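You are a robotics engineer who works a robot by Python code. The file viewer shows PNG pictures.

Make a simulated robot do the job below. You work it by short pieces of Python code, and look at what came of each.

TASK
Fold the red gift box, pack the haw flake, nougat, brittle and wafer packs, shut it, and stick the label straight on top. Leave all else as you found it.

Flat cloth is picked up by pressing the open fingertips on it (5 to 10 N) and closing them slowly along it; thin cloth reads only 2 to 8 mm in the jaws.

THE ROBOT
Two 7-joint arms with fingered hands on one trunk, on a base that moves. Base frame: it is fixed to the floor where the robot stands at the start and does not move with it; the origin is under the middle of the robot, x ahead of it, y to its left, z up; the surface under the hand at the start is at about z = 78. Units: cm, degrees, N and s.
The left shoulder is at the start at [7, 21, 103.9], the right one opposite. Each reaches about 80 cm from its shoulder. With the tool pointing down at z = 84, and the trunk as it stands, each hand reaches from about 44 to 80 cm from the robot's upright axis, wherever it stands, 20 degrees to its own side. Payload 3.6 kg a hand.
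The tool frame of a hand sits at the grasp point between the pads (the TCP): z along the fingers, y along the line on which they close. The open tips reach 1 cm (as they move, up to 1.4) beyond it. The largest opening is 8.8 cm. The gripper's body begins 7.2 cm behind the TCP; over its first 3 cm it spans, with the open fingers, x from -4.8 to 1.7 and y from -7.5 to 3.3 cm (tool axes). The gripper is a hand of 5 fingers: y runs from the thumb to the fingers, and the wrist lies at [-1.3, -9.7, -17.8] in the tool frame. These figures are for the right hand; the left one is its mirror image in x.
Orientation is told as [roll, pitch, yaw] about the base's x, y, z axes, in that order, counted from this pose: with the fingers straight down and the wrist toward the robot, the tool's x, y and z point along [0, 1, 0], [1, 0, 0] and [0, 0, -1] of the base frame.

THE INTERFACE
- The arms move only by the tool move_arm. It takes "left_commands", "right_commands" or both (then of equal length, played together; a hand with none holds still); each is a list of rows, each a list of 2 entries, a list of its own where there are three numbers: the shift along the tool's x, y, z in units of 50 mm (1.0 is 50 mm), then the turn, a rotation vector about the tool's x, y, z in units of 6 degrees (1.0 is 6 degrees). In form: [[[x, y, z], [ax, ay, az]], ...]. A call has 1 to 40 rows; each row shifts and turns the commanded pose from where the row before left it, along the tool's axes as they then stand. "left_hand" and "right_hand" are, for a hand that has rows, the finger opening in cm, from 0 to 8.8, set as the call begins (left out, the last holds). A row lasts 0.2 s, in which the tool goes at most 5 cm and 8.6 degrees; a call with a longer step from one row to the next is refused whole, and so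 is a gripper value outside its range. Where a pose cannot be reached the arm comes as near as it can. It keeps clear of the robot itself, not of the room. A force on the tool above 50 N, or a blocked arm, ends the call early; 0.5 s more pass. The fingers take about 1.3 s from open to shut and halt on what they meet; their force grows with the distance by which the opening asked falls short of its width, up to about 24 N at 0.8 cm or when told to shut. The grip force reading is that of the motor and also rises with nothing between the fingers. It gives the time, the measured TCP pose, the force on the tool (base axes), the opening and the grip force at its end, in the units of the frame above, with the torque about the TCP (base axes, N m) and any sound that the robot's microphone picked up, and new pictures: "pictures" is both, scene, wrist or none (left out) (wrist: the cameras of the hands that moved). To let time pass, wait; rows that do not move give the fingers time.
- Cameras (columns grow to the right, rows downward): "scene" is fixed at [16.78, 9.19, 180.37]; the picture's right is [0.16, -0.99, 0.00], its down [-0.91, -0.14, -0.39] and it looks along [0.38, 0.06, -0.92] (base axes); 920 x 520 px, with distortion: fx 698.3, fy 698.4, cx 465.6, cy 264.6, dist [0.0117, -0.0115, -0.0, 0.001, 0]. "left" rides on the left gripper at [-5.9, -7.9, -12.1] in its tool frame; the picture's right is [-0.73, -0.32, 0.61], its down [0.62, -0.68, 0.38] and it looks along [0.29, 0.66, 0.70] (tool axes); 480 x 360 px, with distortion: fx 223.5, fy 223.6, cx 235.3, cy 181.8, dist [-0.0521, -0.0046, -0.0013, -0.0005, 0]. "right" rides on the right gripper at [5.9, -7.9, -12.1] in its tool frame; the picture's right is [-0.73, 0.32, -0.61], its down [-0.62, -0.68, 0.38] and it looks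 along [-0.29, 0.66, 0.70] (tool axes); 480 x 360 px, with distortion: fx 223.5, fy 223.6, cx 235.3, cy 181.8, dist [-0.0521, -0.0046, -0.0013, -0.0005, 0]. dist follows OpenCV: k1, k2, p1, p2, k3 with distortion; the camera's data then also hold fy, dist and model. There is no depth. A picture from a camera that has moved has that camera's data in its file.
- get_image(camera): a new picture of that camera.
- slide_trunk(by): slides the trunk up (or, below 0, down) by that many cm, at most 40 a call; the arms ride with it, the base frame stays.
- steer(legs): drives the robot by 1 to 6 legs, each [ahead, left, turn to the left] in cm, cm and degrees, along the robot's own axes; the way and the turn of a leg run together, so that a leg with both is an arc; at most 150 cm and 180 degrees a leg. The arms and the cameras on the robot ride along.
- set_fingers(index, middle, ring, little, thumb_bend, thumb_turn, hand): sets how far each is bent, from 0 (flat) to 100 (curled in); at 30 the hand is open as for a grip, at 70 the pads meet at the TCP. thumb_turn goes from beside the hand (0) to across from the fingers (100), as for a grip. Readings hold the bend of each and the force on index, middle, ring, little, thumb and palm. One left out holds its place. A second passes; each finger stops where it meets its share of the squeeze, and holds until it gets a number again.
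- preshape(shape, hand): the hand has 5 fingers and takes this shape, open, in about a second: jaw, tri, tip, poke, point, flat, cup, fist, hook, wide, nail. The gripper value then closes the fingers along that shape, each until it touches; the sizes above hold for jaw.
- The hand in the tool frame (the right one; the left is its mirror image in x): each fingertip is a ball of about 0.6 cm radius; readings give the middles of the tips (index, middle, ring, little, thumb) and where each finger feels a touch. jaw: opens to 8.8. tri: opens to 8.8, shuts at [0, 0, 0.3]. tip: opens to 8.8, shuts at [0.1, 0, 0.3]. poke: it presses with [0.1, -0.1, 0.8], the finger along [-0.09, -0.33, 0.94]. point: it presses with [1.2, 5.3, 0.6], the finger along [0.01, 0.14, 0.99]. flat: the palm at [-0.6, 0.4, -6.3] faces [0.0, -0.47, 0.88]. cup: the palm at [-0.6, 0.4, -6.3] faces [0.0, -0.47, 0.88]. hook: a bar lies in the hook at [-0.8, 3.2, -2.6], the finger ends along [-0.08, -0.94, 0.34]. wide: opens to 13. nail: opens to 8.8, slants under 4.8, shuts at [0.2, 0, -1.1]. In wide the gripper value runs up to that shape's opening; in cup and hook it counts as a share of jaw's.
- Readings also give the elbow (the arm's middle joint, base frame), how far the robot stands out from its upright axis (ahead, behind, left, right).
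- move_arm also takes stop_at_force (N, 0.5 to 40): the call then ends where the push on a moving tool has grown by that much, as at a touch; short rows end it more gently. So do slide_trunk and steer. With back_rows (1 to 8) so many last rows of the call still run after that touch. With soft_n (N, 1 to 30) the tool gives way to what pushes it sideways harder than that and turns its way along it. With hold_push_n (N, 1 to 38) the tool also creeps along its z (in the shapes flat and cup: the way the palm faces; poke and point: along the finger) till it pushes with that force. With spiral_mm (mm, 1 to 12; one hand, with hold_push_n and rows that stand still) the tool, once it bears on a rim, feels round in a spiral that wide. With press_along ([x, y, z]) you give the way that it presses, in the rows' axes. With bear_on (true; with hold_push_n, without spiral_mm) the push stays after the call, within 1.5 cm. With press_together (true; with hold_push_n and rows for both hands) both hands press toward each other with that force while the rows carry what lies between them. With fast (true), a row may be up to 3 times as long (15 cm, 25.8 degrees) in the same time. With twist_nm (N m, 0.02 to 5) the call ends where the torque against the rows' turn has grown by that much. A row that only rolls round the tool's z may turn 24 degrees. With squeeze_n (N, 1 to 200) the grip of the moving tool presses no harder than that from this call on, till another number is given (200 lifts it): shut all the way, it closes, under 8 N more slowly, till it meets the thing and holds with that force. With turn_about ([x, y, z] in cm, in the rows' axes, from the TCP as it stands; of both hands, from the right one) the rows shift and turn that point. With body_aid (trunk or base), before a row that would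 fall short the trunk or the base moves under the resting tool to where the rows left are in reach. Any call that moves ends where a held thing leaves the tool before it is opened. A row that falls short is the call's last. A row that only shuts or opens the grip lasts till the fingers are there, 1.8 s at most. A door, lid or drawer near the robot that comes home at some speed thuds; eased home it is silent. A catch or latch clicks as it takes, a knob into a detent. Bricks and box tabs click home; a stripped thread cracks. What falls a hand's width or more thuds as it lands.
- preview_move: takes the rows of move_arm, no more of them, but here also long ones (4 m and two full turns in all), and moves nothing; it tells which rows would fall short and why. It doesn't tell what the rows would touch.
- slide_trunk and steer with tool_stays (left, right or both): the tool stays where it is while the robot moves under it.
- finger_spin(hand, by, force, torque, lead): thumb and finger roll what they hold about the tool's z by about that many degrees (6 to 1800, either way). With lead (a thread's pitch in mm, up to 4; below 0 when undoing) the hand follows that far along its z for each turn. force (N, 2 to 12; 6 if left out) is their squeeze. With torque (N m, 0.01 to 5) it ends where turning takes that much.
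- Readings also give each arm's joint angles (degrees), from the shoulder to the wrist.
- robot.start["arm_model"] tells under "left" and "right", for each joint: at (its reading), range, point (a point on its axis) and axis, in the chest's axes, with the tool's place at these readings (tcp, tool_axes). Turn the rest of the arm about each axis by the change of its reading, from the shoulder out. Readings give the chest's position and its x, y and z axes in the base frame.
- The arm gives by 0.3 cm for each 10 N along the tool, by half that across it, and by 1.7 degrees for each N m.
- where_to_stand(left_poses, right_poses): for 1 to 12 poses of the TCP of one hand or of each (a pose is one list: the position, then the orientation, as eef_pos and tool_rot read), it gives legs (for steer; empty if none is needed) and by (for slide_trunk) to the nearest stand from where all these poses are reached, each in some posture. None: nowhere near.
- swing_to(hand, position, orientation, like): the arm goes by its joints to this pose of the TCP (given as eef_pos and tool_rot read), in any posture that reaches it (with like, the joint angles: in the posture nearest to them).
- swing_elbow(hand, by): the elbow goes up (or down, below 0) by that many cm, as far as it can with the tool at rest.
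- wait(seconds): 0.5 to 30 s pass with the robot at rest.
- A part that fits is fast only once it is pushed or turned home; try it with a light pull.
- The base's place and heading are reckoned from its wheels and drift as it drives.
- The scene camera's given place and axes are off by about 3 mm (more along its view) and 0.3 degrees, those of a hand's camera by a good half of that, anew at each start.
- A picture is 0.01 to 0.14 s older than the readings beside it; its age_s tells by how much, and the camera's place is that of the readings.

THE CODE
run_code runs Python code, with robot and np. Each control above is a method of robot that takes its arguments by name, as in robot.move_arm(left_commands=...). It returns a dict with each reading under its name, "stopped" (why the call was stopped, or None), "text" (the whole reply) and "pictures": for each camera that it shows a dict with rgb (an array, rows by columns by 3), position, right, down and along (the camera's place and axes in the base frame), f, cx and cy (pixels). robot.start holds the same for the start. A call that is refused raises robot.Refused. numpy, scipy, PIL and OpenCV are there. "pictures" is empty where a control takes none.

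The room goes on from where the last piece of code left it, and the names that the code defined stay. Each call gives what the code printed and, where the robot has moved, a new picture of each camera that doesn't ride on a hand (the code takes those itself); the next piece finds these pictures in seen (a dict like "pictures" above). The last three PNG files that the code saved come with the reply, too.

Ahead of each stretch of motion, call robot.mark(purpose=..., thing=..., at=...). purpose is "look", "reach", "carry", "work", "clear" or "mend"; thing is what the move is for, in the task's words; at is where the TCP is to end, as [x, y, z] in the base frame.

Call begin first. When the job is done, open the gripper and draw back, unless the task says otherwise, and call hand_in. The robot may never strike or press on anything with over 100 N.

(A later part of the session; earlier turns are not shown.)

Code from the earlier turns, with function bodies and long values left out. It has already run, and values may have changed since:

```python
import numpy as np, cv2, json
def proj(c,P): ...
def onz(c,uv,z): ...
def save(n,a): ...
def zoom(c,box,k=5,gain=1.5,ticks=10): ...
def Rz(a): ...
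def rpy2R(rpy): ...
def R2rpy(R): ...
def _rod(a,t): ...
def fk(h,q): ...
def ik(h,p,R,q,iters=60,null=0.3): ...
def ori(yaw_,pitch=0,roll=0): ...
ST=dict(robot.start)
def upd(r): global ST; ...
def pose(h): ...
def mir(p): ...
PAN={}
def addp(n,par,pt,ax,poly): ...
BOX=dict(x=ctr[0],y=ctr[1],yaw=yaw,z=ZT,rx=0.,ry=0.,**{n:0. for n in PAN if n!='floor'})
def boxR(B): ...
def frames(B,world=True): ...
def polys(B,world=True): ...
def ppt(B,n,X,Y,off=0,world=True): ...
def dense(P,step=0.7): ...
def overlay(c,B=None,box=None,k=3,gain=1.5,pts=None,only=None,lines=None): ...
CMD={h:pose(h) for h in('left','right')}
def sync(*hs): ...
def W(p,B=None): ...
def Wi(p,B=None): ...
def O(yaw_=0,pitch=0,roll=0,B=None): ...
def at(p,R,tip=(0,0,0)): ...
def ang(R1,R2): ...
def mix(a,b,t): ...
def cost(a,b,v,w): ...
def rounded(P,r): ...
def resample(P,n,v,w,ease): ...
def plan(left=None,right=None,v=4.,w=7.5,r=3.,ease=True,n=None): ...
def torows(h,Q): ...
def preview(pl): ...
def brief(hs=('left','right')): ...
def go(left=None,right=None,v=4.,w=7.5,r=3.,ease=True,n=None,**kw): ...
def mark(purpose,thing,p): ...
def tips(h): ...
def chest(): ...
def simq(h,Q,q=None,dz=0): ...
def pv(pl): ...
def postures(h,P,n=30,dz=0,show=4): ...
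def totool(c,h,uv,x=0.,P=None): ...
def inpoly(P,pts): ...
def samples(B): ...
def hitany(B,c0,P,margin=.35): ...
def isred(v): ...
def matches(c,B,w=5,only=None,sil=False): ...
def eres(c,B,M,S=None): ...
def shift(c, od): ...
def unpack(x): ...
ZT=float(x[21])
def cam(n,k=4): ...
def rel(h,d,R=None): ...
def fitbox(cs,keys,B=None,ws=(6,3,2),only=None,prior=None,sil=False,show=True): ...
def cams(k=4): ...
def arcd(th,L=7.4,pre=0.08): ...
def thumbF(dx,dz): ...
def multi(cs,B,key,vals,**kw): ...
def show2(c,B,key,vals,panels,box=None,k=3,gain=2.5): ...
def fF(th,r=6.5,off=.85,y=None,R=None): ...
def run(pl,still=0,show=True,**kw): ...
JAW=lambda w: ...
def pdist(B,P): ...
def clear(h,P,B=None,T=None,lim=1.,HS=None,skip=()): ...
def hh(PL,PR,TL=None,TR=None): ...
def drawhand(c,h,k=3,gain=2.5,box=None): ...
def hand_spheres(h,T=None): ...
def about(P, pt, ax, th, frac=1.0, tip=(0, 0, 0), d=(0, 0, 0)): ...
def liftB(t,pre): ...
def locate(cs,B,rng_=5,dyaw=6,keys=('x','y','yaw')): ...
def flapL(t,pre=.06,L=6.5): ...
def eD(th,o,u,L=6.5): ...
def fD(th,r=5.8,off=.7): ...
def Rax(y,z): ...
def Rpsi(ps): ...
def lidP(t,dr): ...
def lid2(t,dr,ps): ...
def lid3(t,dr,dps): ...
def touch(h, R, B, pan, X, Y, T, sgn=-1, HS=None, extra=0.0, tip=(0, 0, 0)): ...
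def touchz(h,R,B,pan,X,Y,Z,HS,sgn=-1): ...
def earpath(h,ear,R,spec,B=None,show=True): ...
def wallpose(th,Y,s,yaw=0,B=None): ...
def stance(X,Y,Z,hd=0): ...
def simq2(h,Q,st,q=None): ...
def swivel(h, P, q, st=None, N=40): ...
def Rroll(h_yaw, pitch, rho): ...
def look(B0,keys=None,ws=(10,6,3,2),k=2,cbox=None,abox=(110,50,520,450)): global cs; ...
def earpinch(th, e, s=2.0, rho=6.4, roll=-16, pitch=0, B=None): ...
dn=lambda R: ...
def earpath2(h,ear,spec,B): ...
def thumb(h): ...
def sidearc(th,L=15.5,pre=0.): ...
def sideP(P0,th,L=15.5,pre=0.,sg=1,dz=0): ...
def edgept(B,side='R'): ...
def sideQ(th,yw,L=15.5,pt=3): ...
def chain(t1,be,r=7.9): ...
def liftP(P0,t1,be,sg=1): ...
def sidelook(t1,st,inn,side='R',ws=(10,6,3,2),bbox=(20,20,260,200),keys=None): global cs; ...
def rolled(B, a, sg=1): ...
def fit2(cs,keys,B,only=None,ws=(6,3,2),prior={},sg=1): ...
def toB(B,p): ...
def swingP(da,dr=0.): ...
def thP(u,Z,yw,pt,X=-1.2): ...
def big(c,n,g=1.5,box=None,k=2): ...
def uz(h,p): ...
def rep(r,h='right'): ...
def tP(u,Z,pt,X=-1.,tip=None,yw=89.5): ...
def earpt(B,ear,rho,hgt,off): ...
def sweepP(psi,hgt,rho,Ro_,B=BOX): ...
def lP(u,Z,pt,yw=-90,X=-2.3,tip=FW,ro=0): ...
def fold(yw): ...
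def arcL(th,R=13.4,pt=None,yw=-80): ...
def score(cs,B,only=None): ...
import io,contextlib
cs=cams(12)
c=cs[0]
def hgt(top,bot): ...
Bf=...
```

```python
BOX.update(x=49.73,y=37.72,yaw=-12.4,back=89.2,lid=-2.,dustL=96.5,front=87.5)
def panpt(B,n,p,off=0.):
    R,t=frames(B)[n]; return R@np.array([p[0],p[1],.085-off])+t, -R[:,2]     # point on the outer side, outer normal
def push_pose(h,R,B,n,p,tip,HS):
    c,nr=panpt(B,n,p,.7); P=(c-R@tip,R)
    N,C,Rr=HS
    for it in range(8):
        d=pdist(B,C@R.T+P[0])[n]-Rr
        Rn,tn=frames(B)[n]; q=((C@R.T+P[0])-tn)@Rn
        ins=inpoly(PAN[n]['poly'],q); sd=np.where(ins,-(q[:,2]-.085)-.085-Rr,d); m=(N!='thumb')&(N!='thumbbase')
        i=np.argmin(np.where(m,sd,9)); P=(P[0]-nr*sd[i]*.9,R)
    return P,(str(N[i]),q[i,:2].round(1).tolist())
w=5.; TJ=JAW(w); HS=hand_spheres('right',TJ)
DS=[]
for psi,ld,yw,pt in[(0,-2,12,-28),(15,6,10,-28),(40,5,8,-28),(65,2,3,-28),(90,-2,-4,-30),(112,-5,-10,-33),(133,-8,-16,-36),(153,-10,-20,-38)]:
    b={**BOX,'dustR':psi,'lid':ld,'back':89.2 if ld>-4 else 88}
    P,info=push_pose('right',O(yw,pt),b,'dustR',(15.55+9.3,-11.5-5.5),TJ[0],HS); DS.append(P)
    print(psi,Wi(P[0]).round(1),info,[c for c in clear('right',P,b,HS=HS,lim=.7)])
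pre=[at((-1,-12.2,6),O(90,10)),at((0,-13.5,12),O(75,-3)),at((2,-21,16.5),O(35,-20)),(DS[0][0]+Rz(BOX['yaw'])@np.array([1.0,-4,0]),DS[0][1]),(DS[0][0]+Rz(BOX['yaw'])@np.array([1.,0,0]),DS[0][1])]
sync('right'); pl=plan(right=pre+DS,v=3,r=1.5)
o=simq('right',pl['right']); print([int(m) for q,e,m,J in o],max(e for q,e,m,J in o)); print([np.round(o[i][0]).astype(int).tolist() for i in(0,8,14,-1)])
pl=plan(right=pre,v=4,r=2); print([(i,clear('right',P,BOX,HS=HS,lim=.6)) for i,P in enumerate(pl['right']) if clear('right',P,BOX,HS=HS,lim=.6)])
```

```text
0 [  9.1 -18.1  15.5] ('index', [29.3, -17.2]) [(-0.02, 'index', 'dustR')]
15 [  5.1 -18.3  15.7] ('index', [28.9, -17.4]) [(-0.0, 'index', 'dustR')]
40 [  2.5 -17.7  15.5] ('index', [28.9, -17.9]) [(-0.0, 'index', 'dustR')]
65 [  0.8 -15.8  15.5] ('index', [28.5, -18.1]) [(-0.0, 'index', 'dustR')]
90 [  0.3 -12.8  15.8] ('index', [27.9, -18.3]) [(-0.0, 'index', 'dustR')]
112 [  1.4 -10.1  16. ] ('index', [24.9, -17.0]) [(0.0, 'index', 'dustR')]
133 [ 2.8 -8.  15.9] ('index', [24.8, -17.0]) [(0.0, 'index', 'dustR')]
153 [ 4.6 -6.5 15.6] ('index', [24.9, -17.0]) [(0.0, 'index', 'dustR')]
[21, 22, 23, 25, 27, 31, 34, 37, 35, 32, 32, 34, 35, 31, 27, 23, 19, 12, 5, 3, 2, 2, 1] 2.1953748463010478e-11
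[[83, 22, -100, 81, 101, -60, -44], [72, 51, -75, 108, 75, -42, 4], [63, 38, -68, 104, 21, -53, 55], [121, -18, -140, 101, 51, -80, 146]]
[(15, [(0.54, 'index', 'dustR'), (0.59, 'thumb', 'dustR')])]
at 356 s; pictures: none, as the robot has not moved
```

```python
DS=[]
for psi,ld,yw,pt in[(0,-2,22,-28),(15,6,22,-28),(40,5,22,-28),(65,2,22,-30),(90,-2,21,-32),(112,-5,20,-35),(133,-8,19,-38),(153,-10,18,-40)]:
    b={**BOX,'dustR':psi,'lid':ld,'back':89.2 if ld>-4 else 88}
    P,info=push_pose('right',O(yw,pt),b,'dustR',(15.55+10.3,-11.5-5.4),TJ[0],HS); DS.append(P)
    print(psi,Wi(P[0]).round(1),info,[c for c in clear('right',P,b,HS=HS,lim=.7)])
Rb=Rz(BOX['yaw']); off=lambda P,d:(P[0]+Rz(BOX['yaw'])@np.array(d,float),P[1])
pre=[at((-1,-12.2,6),O(90,10)),at((0,-13.5,12),O(75,-3)),at((3,-21.5,16.5),O(40,-20)),off(DS[0],(.9,-4,0)),off(DS[0],(.9,0,0))]
pl=plan(right=pre+DS,v=3,r=1.5)
o=simq('right',pl['right']); print([int(m) for q,e,m,J in o],max(e for q,e,m,J in o)); print([np.round(o[i][0]).astype(int).tolist() for i in(0,8,14,-1)])
pl=plan(right=pre,v=4,r=2); print([(i,clear('right',P,BOX,HS=HS,lim=.6)) for i,P in enumerate(pl['right']) if clear('right',P,BOX,HS=HS,lim=.6)])
def tuckP(psi,beta,pt,yw,Y=-4,rho=4.8):
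    b={**BOX,'tuck':psi,'lid':-2-beta,'dustR':88}; R,t=frames(b)['tuck']; return (R@np.array([31.2+rho,Y,.085])+t,O(yw,pt)),b
H0=hand_spheres('right',JAW(.2))
for yw in(0,10,20):
    Q=[tuckP(*a,yw) for a in[(0,0,-38),(20,2,-46),(45,4,-58),(75,6,-74),(108,7,-88)]]
    o2=simq('right',[Q[0][0]]*4+[P for P,b in Q],q=o[-1][0]); print(yw,[(int(m),round(e,1)) for q,e,m,J in o2[3:]],[np.round(o2[i][0]).astype(int).tolist() for i in(3,-1)])
for P,b in Q: print(Wi(P[0]).round(1),clear('right',P,b,HS=H0,lim=1.5))
```

```text
0 [  8.1 -18.4  16.5] ('index', [28.9, -17.1]) [(-0.0, 'index', 'dustR')]
15 [  4.6 -18.6  16.6] ('index', [28.6, -17.2]) [(-0.0, 'index', 'dustR')]
40 [  2.4 -17.9  16.4] ('index', [28.6, -17.4]) [(-0.0, 'index', 'dustR')]
65 [  1.  -16.1  16.4] ('index', [28.5, -17.7]) [(-0.0, 'index', 'dustR')]
90 [  0.9 -13.7  16.7] ('index', [25.8, -16.9]) [(0.0, 'index', 'dustR')]
112 [  2.  -11.5  16.9] ('index', [25.9, -16.9]) [(0.0, 'index', 'dustR')]
133 [ 3.5 -9.6 16.8] ('index', [25.8, -16.9]) [(0.0, 'index', 'dustR'), (0.66, 'middle', 'dustR')]
153 [ 5.2 -8.3 16.5] ('index', [25.9, -16.9]) [(0.0, 'index', 'dustR'), (0.23, 'middle', 'dustR'), (0.68, 'ring', 'dustR')]
[21, 21, 23, 25, 27, 30, 33, 37, 38, 37, 37, 39, 39, 36, 30, 24, 19, 20, 24, 24, 25] 2.684598155122849e-13
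[[83, 22, -100, 81, 101, -60, -44], [72, 51, -74, 105, 81, -41, -3], [60, 46, -65, 113, 31, -47, 45], [52, 29, -66, 114, -1, -56, 61]]
[]
0 [(12, np.float64(0.0)), (12, np.float64(0.0)), (8, np.float64(0.0)), (0, np.float64(0.1)), (0, np.float64(11.9)), (13, np.float64(0.0))] [[119, 7, -118, 101, 33, -68, 112], [44, 11, -74, 93, -80, -67, 100]]
10 [(17, np.float64(0.0)), (17, np.float64(0.0)), (12, np.float64(0.0)), (17, np.float64(0.0)), (30, np.float64(0.0)), (32, np.float64(0.0))] [[105, 18, -103, 103, 24, -63, 95], [35, 13, -62, 96, -90, -48, 108]]
20 [(24, np.float64(0.0)), (24, np.float64(0.0)), (24, np.float64(0.0)), (26, np.float64(0.0)), (35, np.float64(0.0)), (36, np.float64(0.0))] [[86, 23, -82, 104, 22, -57, 71], [40, 19, -67, 96, -91, -45, 121]]
[ 9.2 -4.  28. ] [(-0.4, 'index', 'tuck'), (-0.34, 'thumb', 'tuck'), (0.1, 'middle', 'tuck'), (0.11, 'little', 'tuck'), (0.43, 'ring', 'tuck')]
[ 8.3 -4.  27.8] [(-0.23, 'thumb', 'tuck'), (-0.14, 'index', 'tuck'), (0.33, 'middle', 'tuck'), (0.45, 'little', 'tuck'), (0.65, 'ring', 'tuck')]
[ 7.1 -4.  26.8] [(-0.12, 'thumb', 'tuck'), (-0.09, 'index', 'tuck'), (0.29, 'middle', 'tuck'), (0.54, 'little', 'tuck'), (0.57, 'ring', 'tuck')]
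[ 6.2 -4.  24.9] [(-0.03, 'index', 'tuck'), (-0.03, 'thumb', 'tuck'), (0.16, 'middle', 'tuck'), (0.32, 'ring', 'tuck'), (0.35, 'little', 'tuck')]
[ 6.1 -4.  22.3] [(-0.11, 'ring', 'tuck'), (-0.09, 'middle', 'tuck'), (-0.02, 'index', 'tuck'), (0.03, 'thumb', 'tuck'), (0.05, 'little', 'tuck'), (1.17, 'wrist', 'front'), (1.17, 'wrist', 'outR'), (1.26, 'wrist', 'inR'), (1.26, 'wrist', 'stripR'), (1.41, 'wrist', 'earFR')]
at 356 s; pictures: none, as the robot has not moved
```

```python
def Oy(yw,pt,a): return O(yw,pt)@_rod(np.array([0,1.,0]),np.radians(a))
def tuckP(psi,beta,pt,a,Y=-3,rho=5.2,yw=0):
    b={**BOX,'tuck':psi,'lid':-2-beta,'dustR':88}; R,t=frames(b)['tuck']; return (R@np.array([31.2+rho,Y,.085])+t,Oy(yw,pt,a)),b
for a in(-30,-20,20,30):
    Q=[tuckP(*s,a) for s in[(0,0,-34),(20,3,-40),(45,7,-48),(75,11,-59),(108,14,-70)]]
    o2=simq('right',[Q[0][0]]*4+[P for P,b in Q],q=o[-1][0]); print(a,[(int(m),round(float(e),1)) for q,e,m,J in o2[3:]],[np.round(o2[i][0]).astype(int).tolist() for i in(3,-1)],'elbow',Wi(o2[-1][3][3]).round(),'wrist',Wi(o2[-1][3][5]).round())
    if a in(20,30):
        for P,b in Q: print('  ',Wi(P[0]).round(1),clear('right',P,b,HS=H0,lim=1.5))
```

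```text
-30 [(0, 5.9), (0, 5.9), (0, 3.2), (0, 0.0), (4, 0.0), (7, 0.0)] [[48, -23, -37, 82, -52, -81, 18], [33, -16, -53, 81, -85, -72, 62]] elbow [-29. -17.  11.] wrist [-11.   5.  19.]
-20 [(0, 3.5), (0, 3.5), (0, 0.5), (3, 0.0), (9, 0.0), (13, 0.0)] [[46, -23, -35, 88, -43, -81, 19], [32, -10, -54, 89, -77, -66, 64]] elbow [-29. -20.  10.] wrist [-12.   2.  19.]
20 [(21, 0.0), (22, 0.0), (20, 0.0), (18, 0.0), (24, 0.0), (33, 0.0)] [[93, 22, -89, 103, 24, -59, 95], [48, 19, -69, 103, -52, -47, 98]] elbow [-25. -36.  15.] wrist [-11. -10.  19.]
   [ 9.2 -3.  28.4] [(-0.27, 'little', 'tuck'), (-0.26, 'thumb', 'tuck'), (-0.06, 'index', 'tuck'), (0.23, 'middle', 'tuck'), (0.26, 'ring', 'tuck')]
   [ 8.5 -3.  28.1] [(-0.15, 'thumb', 'tuck'), (-0.05, 'little', 'tuck'), (-0.01, 'index', 'tuck'), (0.2, 'middle', 'tuck'), (0.29, 'ring', 'tuck')]
   [ 7.9 -3.  27.2] [(-0.06, 'thumb', 'tuck'), (-0.0, 'little', 'tuck'), (0.02, 'index', 'tuck'), (0.13, 'middle', 'tuck'), (0.17, 'ring', 'tuck')]
   [ 7.4 -3.  25.2] [(-0.02, 'ring', 'tuck'), (-0.01, 'middle', 'tuck'), (0.01, 'index', 'tuck'), (0.01, 'little', 'tuck'), (0.01, 'thumb', 'tuck')]
   [ 7.5 -3.  22.4] [(-0.32, 'ring', 'tuck'), (-0.25, 'middle', 'tuck'), (-0.07, 'index', 'tuck'), (-0.04, 'little', 'tuck'), (-0.01, 'thumb', 'tuck')]
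30 [(27, 0.0), (27, 0.0), (28, 0.0), (32, 0.0), (35, 0.0), (39, 0.0)] [[73, 22, -68, 103, 21, -54, 80], [36, 16, -52, 102, -53, -24, 95]] elbow [-29. -34.  11.] wrist [-10. -13.  18.]
   [ 9.2 -3.  28.4] [(-0.25, 'thumb', 'tuck'), (-0.12, 'index', 'tuck'), (-0.08, 'little', 'tuck'), (0.3, 'middle', 'tuck'), (0.44, 'ring', 'tuck')]
   [ 8.5 -3.  28.1] [(-0.15, 'thumb', 'tuck'), (-0.05, 'index', 'tuck'), (0.23, 'little', 'tuck'), (0.25, 'middle', 'tuck'), (0.45, 'ring', 'tuck')]
   [ 7.9 -3.  27.2] [(-0.05, 'thumb', 'tuck'), (-0.0, 'index', 'tuck'), (0.15, 'little', 'tuck'), (0.15, 'middle', 'tuck'), (0.25, 'ring', 'tuck')]
   [ 7.4 -3.  25.2] [(-0.03, 'ring', 'tuck'), (-0.01, 'little', 'tuck'), (-0.01, 'middle', 'tuck'), (0.01, 'index', 'tuck'), (0.01, 'thumb', 'tuck')]
   [ 7.5 -3.  22.4] [(-0.45, 'ring', 'tuck'), (-0.29, 'middle', 'tuck'), (-0.28, 'little', 'tuck'), (-0.04, 'index', 'tuck'), (0.02, 'thumb', 'tuck')]
at 356 s; pictures: none, as the robot has not moved
```

```python
sync('left'); Pl=CMD['left']
mark('work','red gift box: hold it down',Pl[0])
r=run({'left':[Pl]*2},hold_push_n=26,bear_on=True)
sync('right'); CMD['right']=(CMD['right'][0]-[0,0,.4],CMD['right'][1])
pre=[at((-1,-12.2,1.9),O(90.5,15)),at((-1,-12.2,6.5),O(88,7)),at((0,-13.5,12),O(72,-5)),at((3,-21.5,16.5),O(40,-20)),off(DS[0],(.9,-4,0)),off(DS[0],(.8,0,0))]
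pl=plan(right=pre[1:],v=4,r=2); pl['right']=[mix(CMD['right'],pre[0],.5),pre[0]]+pl['right']
mark('reach','red gift box: right dust flap',pre[-1][0])
r=run(pl,right_hand=5.); 
cs=cams(4)
Bf=fit2(cs,['x','y','yaw','back','lid'],BOX,ws=(5,3,2),only=['floor','lid','tuck','dustR','back','outR','outL','dustL'])
save('a.png',overlay(cs[0],Bf,(160,110,480,400),3,1.7)); save('b.png',overlay(cs[2],Bf,None,2,1.7)); big(cs[1],'c.png',1.7)
```

```text
t 356.9 stopped: None ["left joints allow a turn about the tool's z of: [130.0, -100.0]", 'stops so far: 1, the hardest at 52 N']
left box [-2.   12.49  1.02] rpy [  0.3   0.1 -89.8] err [ 0.05 -0.06 -0.14] 0.1 F [-0.1, 6.4, 23.2] w 1.16 ff [10.8, 3.4, 2.9, 0.2, 24.7, 2.4] q [52, 60, -67, 98, 101, -58, -57]
t 361.7 stopped: None ["right joints allow a turn about the tool's z of: [40.0, -30.0]", 'stops so far: 1, the hardest at 52 N']
right box [  9.03 -18.24  16.46] rpy [ -1.2 -27.8  22.1] err [ 0.17  0.17 -0.08] 1.2 F [0.1, 0.2, 0.9] w 4.97 ff [0.1, 0.0, 0.0, 0.0, 0.0, 0.0] q [63, 41, -66, 105, 33, -46, 42]
{'x': 49.8, 'y': 37.64, 'yaw': -12.21, 'back': 89.61, 'lid': -2.26} [(120, 0.3), (35, 1.64), (50, 0.71)]
at 362 s; pictures: scene, a.png, b.png, c.png
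```

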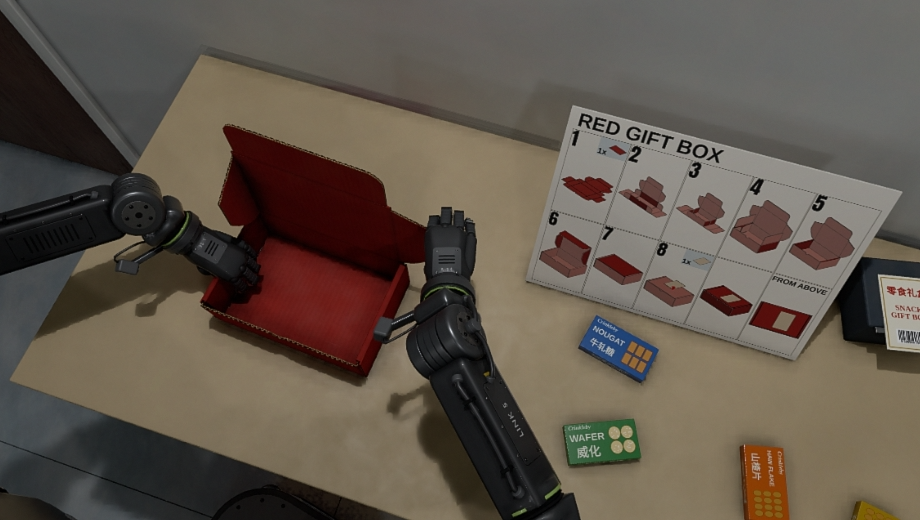

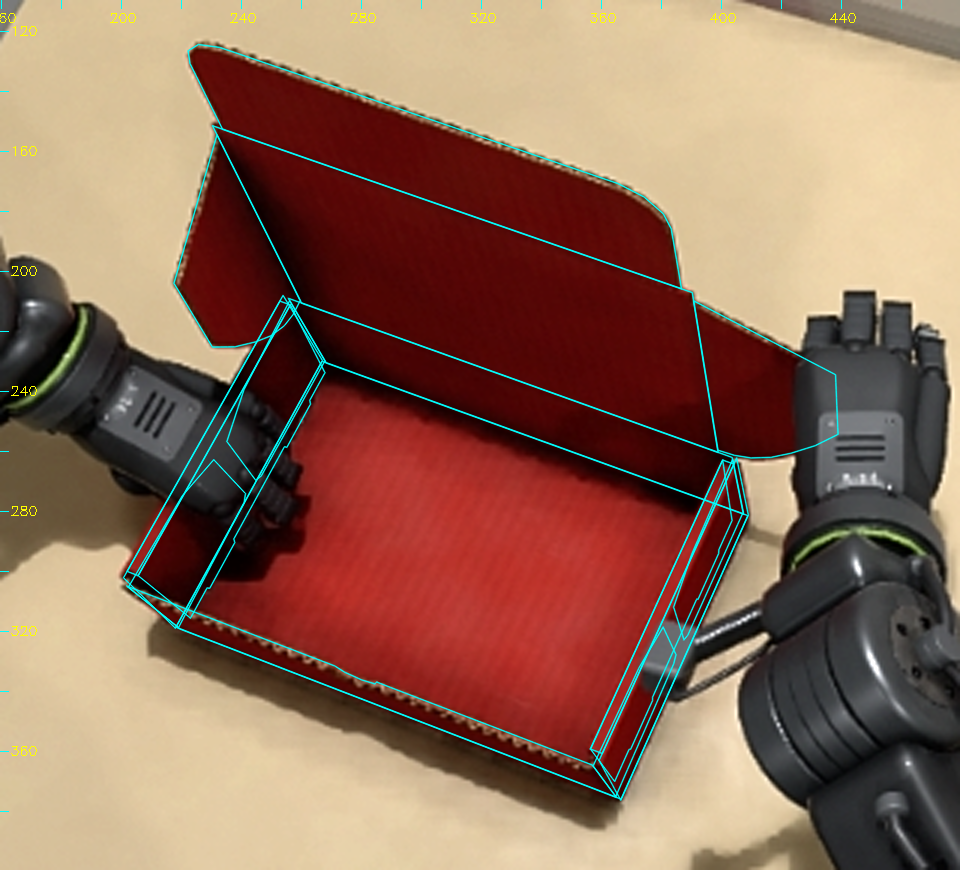

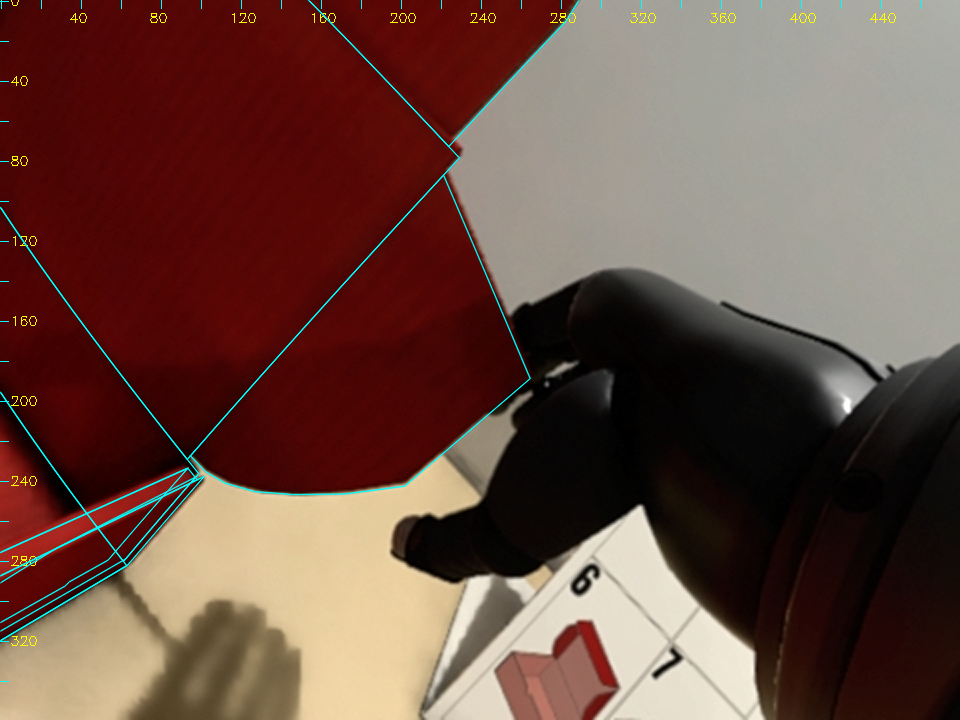

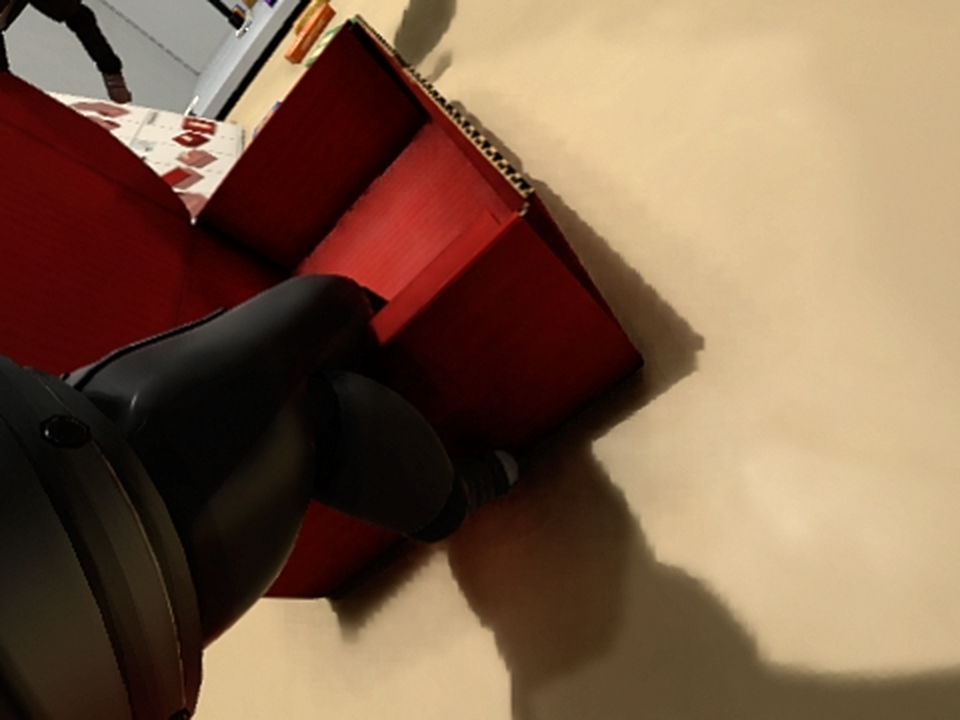

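```python
sync('right'); BOX.update(x=49.77,y=37.68,yaw=-12.3)
DS=[]
for psi,ld,yw,pt,s in[(5,1,22,-28,4.9),(20,4,22,-28,4.6),(42,3,22,-28,4.4),(65,1,22,-30,4.5),(90,-2,21,-32,4.8),(112,-5,20,-35,5.1),(133,-8,19,-38,5.3),(153,-10,18,-40,5.4)]:
    b={**BOX,'dustR':psi,'lid':ld,'back':89.2 if ld>-4 else 88}
    P,info=push_pose('right',O(yw,pt),b,'dustR',(15.55+10.6,-11.5-s),TJ[0],HS); DS.append(P)
    print(psi,Wi(P[0]).round(1),info,[c for c in clear('right',P,b,HS=HS,lim=.5)])
mark('work','red gift box: right dust flap',DS[-1][0])
r=go(right=DS,v=1.6,r=1.,still=2); rep(r); brief(('left',))
cs=cams(4)
Bf=fit2(cs,['x','y','yaw','back','lid'],{**BOX,'lid':-7,'dustR':150},ws=(12,8,4,2),only=['floor','lid','tuck','back','outR','outL','dustL'],prior={'lid':8})
Bf=fit2(cs,['dustR'],Bf,ws=(10,6,3,2),only=['dustR'])
save('a.png',overlay(cs[0],Bf,(160,80,480,400),3,1.7)); save('b.png',overlay(cs[2],Bf,None,2,2.5))
```

```text
5 [  6.8 -18.1  16.9] ('index', [29.3, -16.7]) [(-0.0, 'index', 'dustR')]
20 [  4.8 -17.8  16.9] ('index', [28.8, -16.5]) [(-0.0, 'index', 'dustR')]
42 [  3.2 -17.1  16.9] ('index', [28.8, -16.5]) [(-0.0, 'index', 'dustR')]
65 [  2.  -15.8  16.8] ('index', [28.8, -16.9]) [(-0.0, 'index', 'dustR')]
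90 [  1.5 -13.7  17. ] ('index', [26.2, -16.3]) [(0.0, 'index', 'dustR')]
112 [  2.3 -11.6  17.1] ('index', [26.2, -16.6]) [(0.0, 'index', 'dustR')]
133 [ 3.6 -9.7 17.1] ('index', [26.1, -16.8]) [(0.0, 'index', 'dustR')]
153 [ 5.3 -8.3 16.8] ('index', [26.1, -16.9]) [(0.0, 'index', 'dustR'), (0.23, 'middle', 'dustR')]
t 365.0 stopped: None ["right joints allow a turn about the tool's z of: [50.0, -220.0]", 'stops so far: 1, the hardest at 52 N']
right box [ 4.67 -8.88 17.8 ] rpy [  2.7 -40.8  17.1] err [-0.73 -0.47  1.02] 2.4 F [-10.4, -17.8, 20.6] w 5.16 ff [8.5, 0.1, 0.0, 0.0, 0.0, 24.0] q [51, 30, -63, 116, 1, -55, 60]
right_contact_force: [-10.4, -17.8, 20.6]
right_mean force: [-10.32, -18.22, 20.24]
right_grip_width: 5.16
right_gripper_force: 0.1
right_shape: jaw
right_bend: [47.0, 47.0, 48.0, 47.0, 48.0, 100.0]
right_finger forces: [8.5, 0.1, 0.0, 0.0, 0.0, 24.0]
right_fingertips: [[0.47, 3.12, 0.5], [-0.85, 3.1, 0.21], [-2.36, 3.1, 0.03], [-3.6, 3.34, -1.01], [0.02, -3.19, 0.11]]
right_touch: [[1.12, 2.1, -6.39], -, -, -, -]
tips(X,u,Z) [[7.08, 4.88, 19.47], [7.31, 3.56, 19.63], [7.69, 2.09, 19.72], [7.63, 0.72, 20.61], [2.42, 2.96, 15.63]]
right box [ 4.67 -8.88 17.8 ] rpy [  2.7 -40.8  17.1] err [-0.73 -0.47  1.02] 2.4 F [-10.4, -17.8, 20.6] w 5.16 ff [8.5, 0.1, 0.0, 0.0, 0.0, 24.0] q [51, 30, -63, 116, 1, -55, 60]
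left box [-2.16 12.5   0.89] rpy [  0.2   0.1 -89.7] err [-0.09 -0.06 -0.27] 0.2 F [6.6, 8.1, 24.8] w 1.15 ff [19.7, 3.5, 1.8, 0.0, 25.3, 0.0] q [51, 60, -67, 98, 101, -58, -58]
{'x': 49.81, 'y': 38.1, 'yaw': -15.65, 'back': 86.14, 'lid': -0.47} [(14, 0.73), (7, 0.59), (5, 0.59)]
{'dustR': 150.09} [(1, 1.32), (0, 0), (0, 0)]
at 365 s; pictures: scene, a.png, b.png
```

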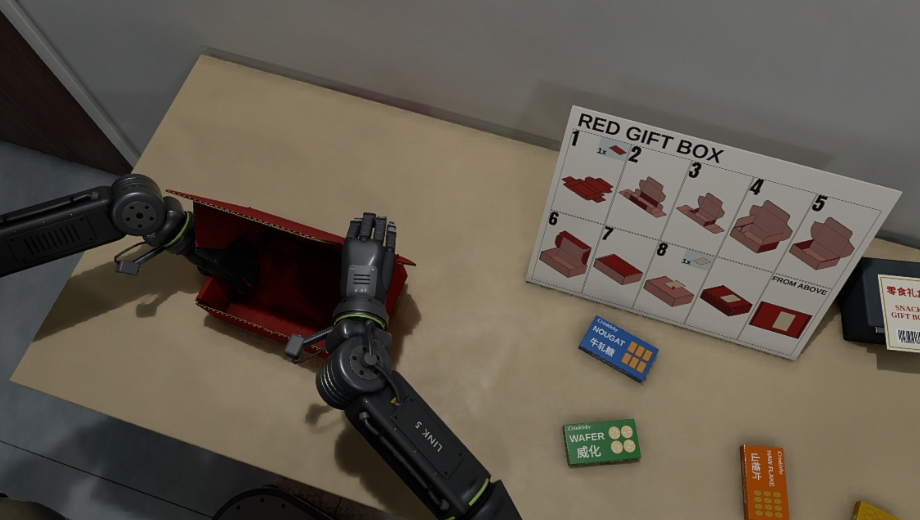

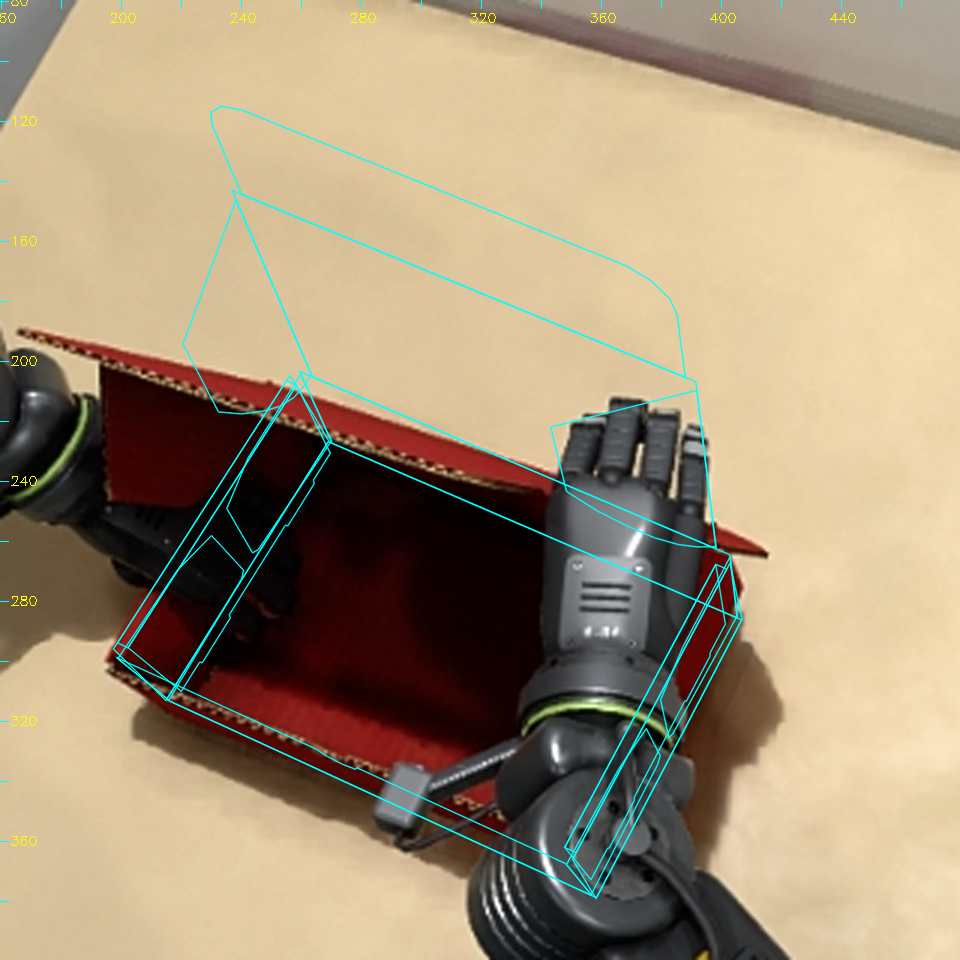

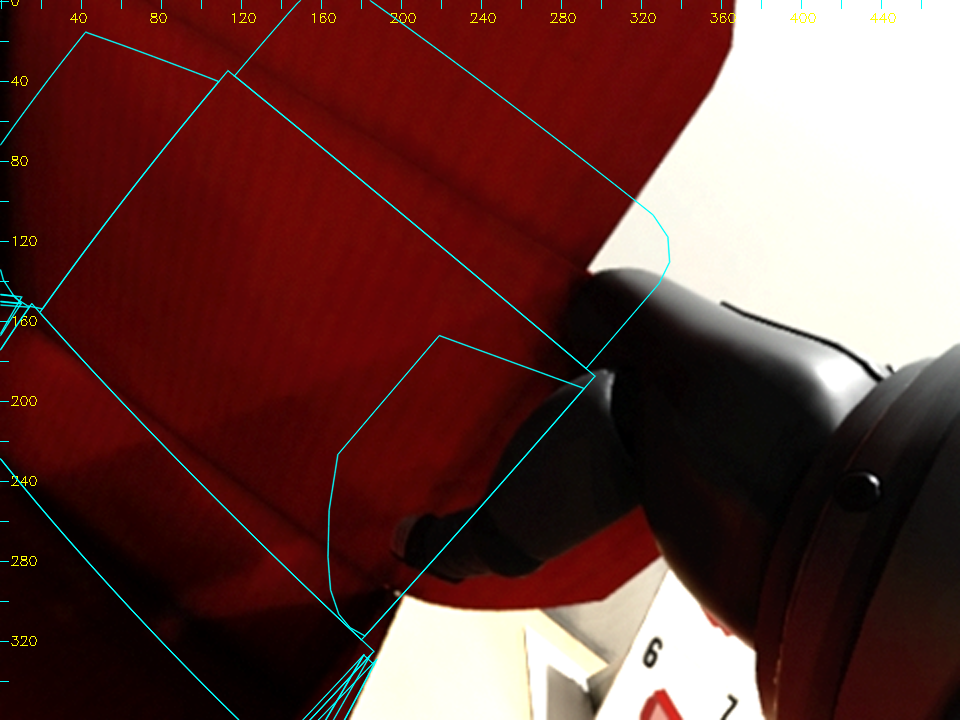

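```python
def multifit(cs,keys,B,grid,only,ws=(7,4,2),prior={},top=3):
    import itertools
    res=[]
    for vals in itertools.product(*grid.values()):
        with contextlib.redirect_stdout(io.StringIO()):
            b=fit2(cs,keys,{**B,**dict(zip(grid,vals))},ws=ws,only=only,prior=prior)
        res.append((score(cs,b,only),b))
    res.sort(key=lambda a:-a[0])
    for s,b in res[:top]: print(round(s),{k:round(float(b[k]),2) for k in keys})
    return res[0][1]
Bf=multifit(cs,['x','y','yaw','lid','dustR','tuck'],{**BOX,'dustR':0,'back':90},{'lid':(18,24,30),'yaw':(-12,-8,-4),'y':(37.7,39)},['floor','lid','tuck','back','outR','outL','dustR','front'],prior={'lid':8,'yaw':4,'y':1,'x':1})
save('a.png',overlay(cs[0],Bf,(150,150,480,400),3,1.9)); save('b.png',overlay(cs[2],Bf,None,2,2.5)); save('c.png',overlay(cs[1],Bf,None,2,2))
P,R=pose('right'); print(Wi(P+R@np.array([1.12,2.1,-6.39])),clear('right',pose('right'),Bf,lim=.6))
```

```text
68 {'x': 50.24, 'y': 38.05, 'yaw': -10.37, 'lid': 26.23, 'dustR': -7.87, 'tuck': -5.3}
67 {'x': 50.37, 'y': 38.68, 'yaw': -10.5, 'lid': 26.43, 'dustR': -6.4, 'tuck': -1.57}
67 {'x': 50.21, 'y': 38.0, 'yaw': -10.31, 'lid': 22.74, 'dustR': -1.06, 'tuck': 0.88}
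[ 1.92838192 -8.86670772 24.0407094 ] [(-1.23, 'palm', 'tuck'), (-0.25, 'index', 'tuck'), (0.55, 'middle', 'tuck')]
at 365 s; pictures: a.png, b.png, c.png
```

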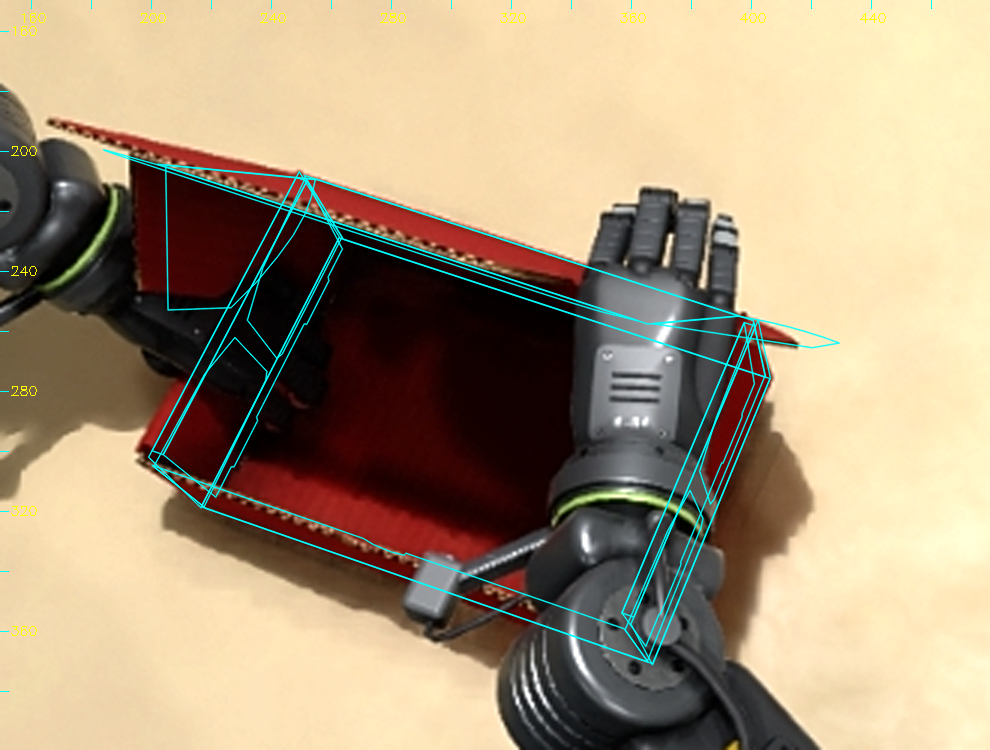

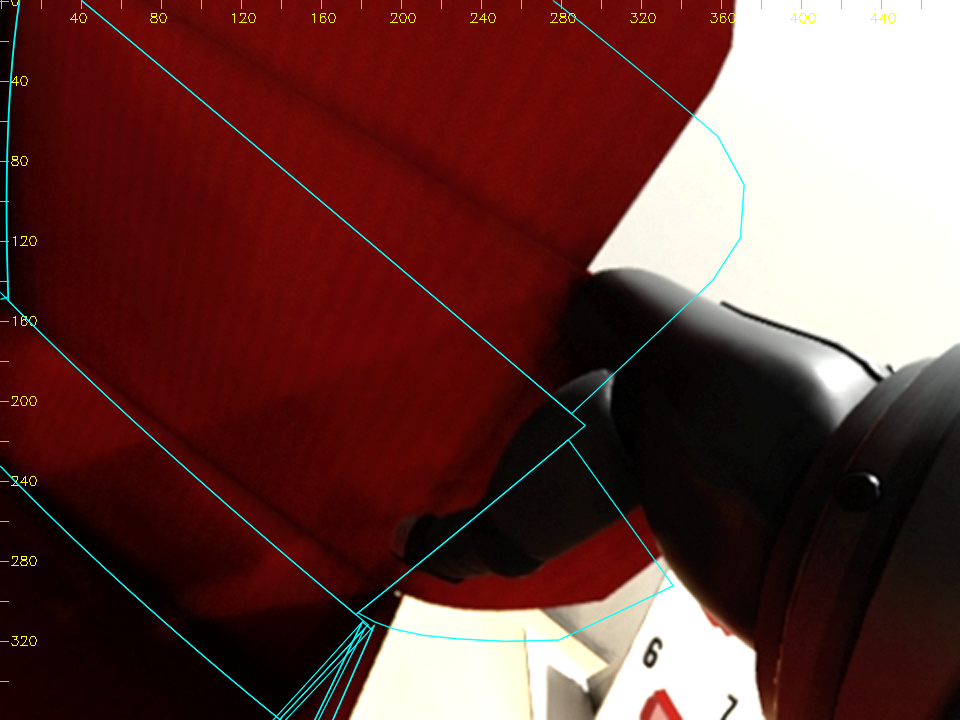

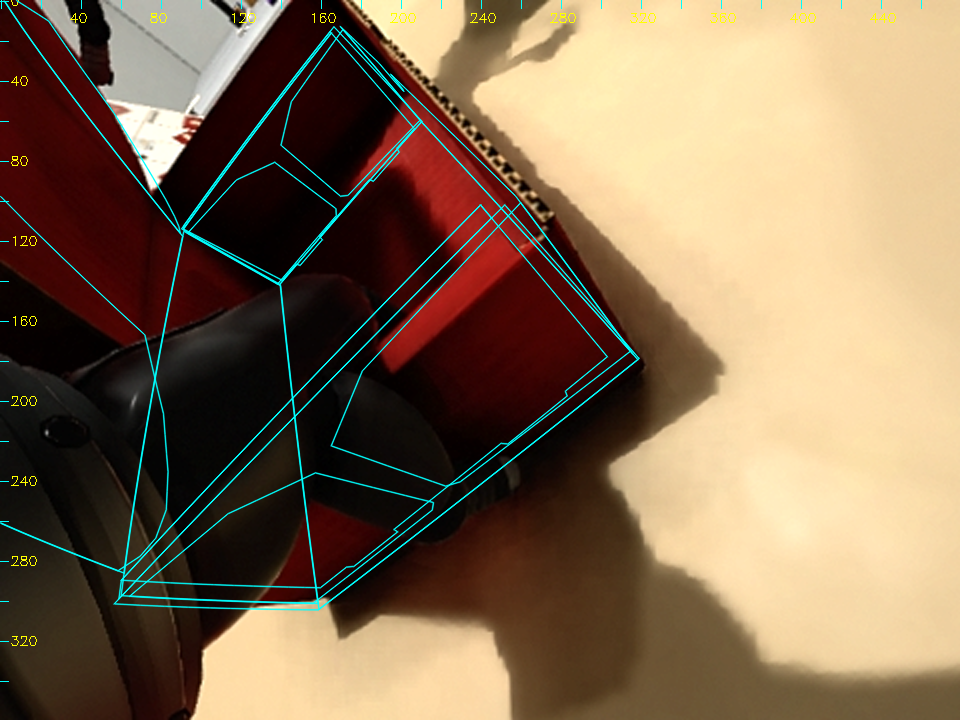

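```python
def Hs(a,t):
    a,t=np.radians(a),np.radians(t); z=np.array([np.cos(a)*np.cos(t),np.sin(a)*np.cos(t),-np.sin(t)]); y=np.array([np.sin(a),-np.cos(a),0]); return Rz(BOX['yaw'])@np.c_[np.cross(y,z),y,z]
def dustP(psi,ld,a,t=15,s=5.,aa=9.3):
    b={**BOX,'dustR':psi,'lid':ld}; R,tt=frames(b)['dustR']; return (R@np.array([15.55+aa,-11.5-s,.085])+tt,Hs(a,t)),b
sync('right'); q0=ST['right_joint angles']
BK=[at((3.6,-13,18),O(18,-38)),at((5,-20,18),O(22,-36)),at((4,-24,17.5),Hs(55,15))]
H5=hand_spheres('right',JAW(4.5))
for t in(10,25):
    Q=[dustP(*s,t) for s in[(0,0,58),(30,0,45),(60,0,35),(85,0,30)]]
    Q2=[(push_pose('right',Hs(a,t),{**BOX,'dustR':psi,'lid':ld},'dustR',(15.55+9.3,-11.5-5.3),JAW(4.5)[0],H5),{**BOX,'dustR':psi,'lid':ld}) for psi,ld,a in[(100,-2,30),(125,-5,30),(153,-9,30)]]
    pl=plan(right=BK+[P for P,b in Q]+[P[0] for P,b in Q2],v=3,r=0,ease=False); o=simq('right',pl['right'])
    print(t,[int(m) for q,e,m,J in o],round(max(e for q,e,m,J in o),2),np.round(o[-1][0]).astype(int).tolist(),'elbow',Wi(o[-1][3][3]).round())
    for P,b in Q: print('  ',Wi(P[0]).round(1),clear('right',P,b,HS=H0,lim=1.))
    for (P,info),b in Q2: print('  ',Wi(P[0]).round(1),info,clear('right',P,b,HS=H5,lim=1.))
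```

```text
10 [25, 24, 26, 28, 28, 28, 28, 28, 28, 28, 28, 28, 28, 28, 28, 31, 34, 38, 33, 29, 25, 22, 20, 18, 17] 0.0 [18, -6, -43, 105, -48, -60, 130] elbow [-36. -22.   6.]
   [  8.3 -16.5  16.8] [(-0.27, 'ring', 'dustR'), (-0.21, 'thumb', 'dustR'), (-0.0, 'middle', 'dustR'), (0.1, 'index', 'dustR'), (0.25, 'little', 'dustR')]
   [  5.8 -15.8  16.9] [(-0.08, 'ring', 'dustR'), (-0.07, 'thumb', 'dustR'), (0.04, 'middle', 'dustR'), (0.08, 'index', 'dustR'), (0.21, 'little', 'dustR')]
   [  4.  -14.   16.9] [(-0.02, 'index', 'dustR'), (0.01, 'middle', 'dustR'), (0.02, 'thumb', 'dustR'), (0.06, 'ring', 'dustR'), (0.44, 'little', 'dustR')]
   [  3.4 -11.9  16.9] [(-0.21, 'index', 'dustR'), (-0.12, 'thumb', 'dustR'), (-0.11, 'middle', 'dustR'), (0.12, 'ring', 'dustR'), (0.8, 'little', 'dustR')]
   [ 1.6 -9.  16.6] ('index', [24.9, -16.8]) [(0.0, 'index', 'dustR'), (0.14, 'middle', 'dustR'), (0.48, 'ring', 'dustR')]
   [ 2.7 -6.7 16.8] ('index', [24.8, -16.8]) [(0.0, 'index', 'dustR'), (0.14, 'middle', 'dustR'), (0.55, 'ring', 'dustR')]
   [ 5.1 -4.8 16.8] ('index', [24.8, -16.8]) [(0.0, 'index', 'dustR'), (0.03, 'middle', 'dustR'), (0.36, 'ring', 'dustR')]
25 [25, 24, 26, 28, 28, 28, 28, 28, 28, 28, 28, 28, 28, 28, 28, 30, 32, 29, 23, 16, 14, 11, 10, 9, 8] 0.0 [19, -13, -38, 107, -40, -72, 108] elbow [-35. -18.   7.]
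   [  8.3 -16.5  16.8] [(-0.58, 'ring', 'dustR'), (-0.21, 'thumb', 'dustR'), (-0.14, 'middle', 'dustR'), (0.16, 'index', 'dustR'), (0.75, 'little', 'dustR')]
   [  5.8 -15.8  16.9] [(-0.24, 'ring', 'dustR'), (-0.07, 'thumb', 'dustR'), (-0.03, 'middle', 'dustR'), (0.11, 'index', 'dustR'), (0.62, 'little', 'dustR')]
   [  4.  -14.   16.9] [(-0.03, 'index', 'dustR'), (0.02, 'thumb', 'dustR'), (0.03, 'middle', 'dustR'), (0.11, 'ring', 'dustR'), (0.79, 'little', 'dustR')]
   [  3.4 -11.9  16.9] [(-0.26, 'index', 'dustR'), (-0.08, 'thumb', 'dustR'), (-0.0, 'middle', 'dustR'), (0.36, 'ring', 'dustR')]
   [ 1.5 -9.  16.8] ('index', [24.9, -16.8]) [(0.0, 'index', 'dustR'), (0.37, 'middle', 'dustR'), (0.91, 'ring', 'dustR')]
   [ 2.6 -6.8 16.9] ('index', [24.8, -16.8]) [(0.0, 'index', 'dustR'), (0.46, 'middle', 'dustR')]
   [ 5.  -4.9 16.9] ('index', [24.8, -16.8]) [(0.0, 'index', 'dustR'), (0.39, 'middle', 'dustR')]
at 365 s; pictures: none, as the robot has not moved
```

```python
t=10
Q=[dustP(*s,t,aa=9.) for s in[(0,0,52),(25,0,48),(50,0,46),(72,0,45)]]
Q2=[(push_pose('right',Hs(a,t),{**BOX,'dustR':psi,'lid':ld},'dustR',(15.55+8.8,-11.5-5.2),JAW(4.5)[0],H5),{**BOX,'dustR':psi,'lid':ld}) for psi,ld,a in[(90,-2,45),(110,-4,45),(132,-7,45),(153,-9,45)]]
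BK=[at((3.6,-13,18),O(18,-38)),at((5,-20,18),O(22,-36)),at((4.2,-23.5,17.3),Hs(52,t))]
pl=plan(right=BK+[P for P,b in Q]+[P[0] for P,b in Q2],v=3,r=0,ease=False); o=simq('right',pl['right'])
print([int(m) for q,e,m,J in o],round(max(e for q,e,m,J in o),2),np.round(o[-1][0]).astype(int).tolist(),'elbow',Wi(o[-1][3][3]).round())
for P,b in Q: print('  ',Wi(P[0]).round(1),clear('right',P,b,HS=H0,lim=1.))
for (P,info),b in Q2: print('  ',Wi(P[0]).round(1),info,clear('right',P,b,HS=H5,lim=1.))
pl=plan(right=BK,v=2.5,w=8,r=2)
print(len(pl['right']),[(i,clear('right',P,{**BOX,'lid':0},HS=HS,lim=.6)) for i,P in enumerate(pl['right']) if i>2 and clear('right',P,{**BOX,'lid':0},HS=HS,lim=.6)])
print([Wi(P[0]).round(1).tolist() for P in pl['right']])
```

```text
[25, 24, 26, 28, 28, 28, 28, 28, 28, 28, 28, 28, 28, 28, 28, 29, 31, 35, 32, 27, 25, 23, 25, 24] 0.0 [16, 1, -37, 111, -25, -48, 115] elbow [-37. -25.   5.]
   [  8.3 -16.5  16.5] [(-0.36, 'ring', 'dustR'), (-0.28, 'thumb', 'dustR'), (-0.03, 'middle', 'dustR'), (0.08, 'index', 'dustR'), (0.43, 'little', 'dustR')]
   [  6.2 -16.   16.6] [(-0.1, 'ring', 'dustR'), (-0.09, 'thumb', 'dustR'), (0.04, 'middle', 'dustR'), (0.09, 'index', 'dustR'), (0.35, 'little', 'dustR')]
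   [  4.5 -14.7  16.6] [(-0.03, 'index', 'dustR'), (0.01, 'middle', 'dustR'), (0.02, 'thumb', 'dustR'), (0.07, 'ring', 'dustR'), (0.56, 'little', 'dustR')]
   [  3.6 -13.   16.6] [(-0.24, 'index', 'dustR'), (-0.17, 'thumb', 'dustR'), (-0.12, 'middle', 'dustR'), (0.13, 'ring', 'dustR'), (0.88, 'little', 'dustR')]
   [  1.2 -10.4  16.1] ('index', [24.4, -16.7]) [(0.0, 'index', 'dustR'), (0.17, 'middle', 'dustR'), (0.55, 'ring', 'dustR')]
   [ 1.6 -8.6 16.3] ('index', [24.4, -16.7]) [(0.0, 'index', 'dustR'), (0.18, 'middle', 'dustR'), (0.63, 'ring', 'dustR')]
   [ 2.8 -6.8 16.4] ('index', [24.4, -16.7]) [(0.0, 'index', 'dustR'), (0.12, 'middle', 'dustR'), (0.53, 'ring', 'dustR')]
   [ 4.5 -5.4 16.3] ('index', [24.3, -16.7]) [(0.0, 'index', 'dustR'), (0.02, 'middle', 'dustR'), (0.33, 'ring', 'dustR')]
17 [(3, [(0.21, 'ring', 'dustR'), (0.49, 'middle', 'dustR')]), (4, [(0.58, 'index', 'dustR'), (0.6, 'middle', 'dustR')])]
[[4.4, -10.0, 17.9], [3.9, -12.3, 18.0], [3.9, -14.6, 18.0], [4.4, -16.9, 18.0], [4.8, -19.0, 18.0], [4.8, -19.9, 17.9], [4.8, -20.5, 17.9], [4.7, -21.0, 17.8], [4.7, -21.3, 17.7], [4.6, -21.7, 17.7], [4.6, -22.0, 17.6], [4.5, -22.3, 17.5], [4.4, -22.6, 17.5], [4.3, -22.9, 17.4], [4.3, -23.2, 17.4], [4.2, -23.4, 17.3], [4.2, -23.5, 17.3]]
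at 365 s; pictures: none, as the robot has not moved
```

```python
CMD['right']=DS[-1]
Pa=at((5,-20,18),O(22,-36)); Pb=at((4.2,-23.8,17.3),Hs(52,10))
BK=[at((3.9,-12.5,18),O(18,-38)),(W((5,-20.5,18)),mix(Pa,Pb,.4)[1]),Pb]
mark('mend','red gift box: right dust flap',Pb[0])
r=go(right=BK,v=2.2,w=8,r=2,right_hand=4.5); brief(('left',)); print(Wi(ST['right_elbow']))
cs=cams(5)
Bf=multifit(cs,['x','y','yaw','lid','back','dustR','tuck'],{**BOX,'dustR':0},{'lid':(0,5,10),'yaw':(-12.3,-10)},['floor','lid','tuck','back','outR','outL','dustR','front'],prior={'lid':8,'yaw':4,'y':1,'x':1})
save('a.png',overlay(cs[0],Bf,(150,110,480,400),3,1.9)); save('b.png',overlay(cs[2],Bf,None,2,2))
```

```text
t 369.1 stopped: None ["right joints allow a turn about the tool's z of: [170.0, -340.0]", 'stops so far: 1, the hardest at 52 N']
right box [  4.13 -23.8   17.37] rpy [ 79.5   0.2 -37.9] err [-0.06  0.02  0.07] 0.5 F [-0.9, -0.1, 0.0] w 4.48 ff [0.1, 0.1, 0.0, 0.0, 0.0, 0.0] q [17, 38, -24, 117, 16, -33, 111]
left box [-2.09 12.45  0.81] rpy [  0.1   0.3 -90. ] err [-0.03 -0.12 -0.35] 0.2 F [-0.2, 3.2, 26.1] w 1.2 ff [22.8, 4.9, 2.2, 0.0, 23.1, 4.1] q [52, 60, -67, 98, 101, -58, -57]
[-39.57119153 -43.87703843  11.21675915]
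161 {'x': 49.75, 'y': 37.64, 'yaw': -12.31, 'lid': 7.05, 'back': 92.92, 'dustR': 1.63, 'tuck': -0.82}
158 {'x': 49.75, 'y': 37.64, 'yaw': -12.25, 'lid': 6.79, 'back': 93.01, 'dustR': 1.99, 'tuck': -0.15}
157 {'x': 49.74, 'y': 37.62, 'yaw': -12.28, 'lid': 8.55, 'back': 92.64, 'dustR': 0.72, 'tuck': -5.1}
at 369 s; pictures: scene, a.png, b.png
```

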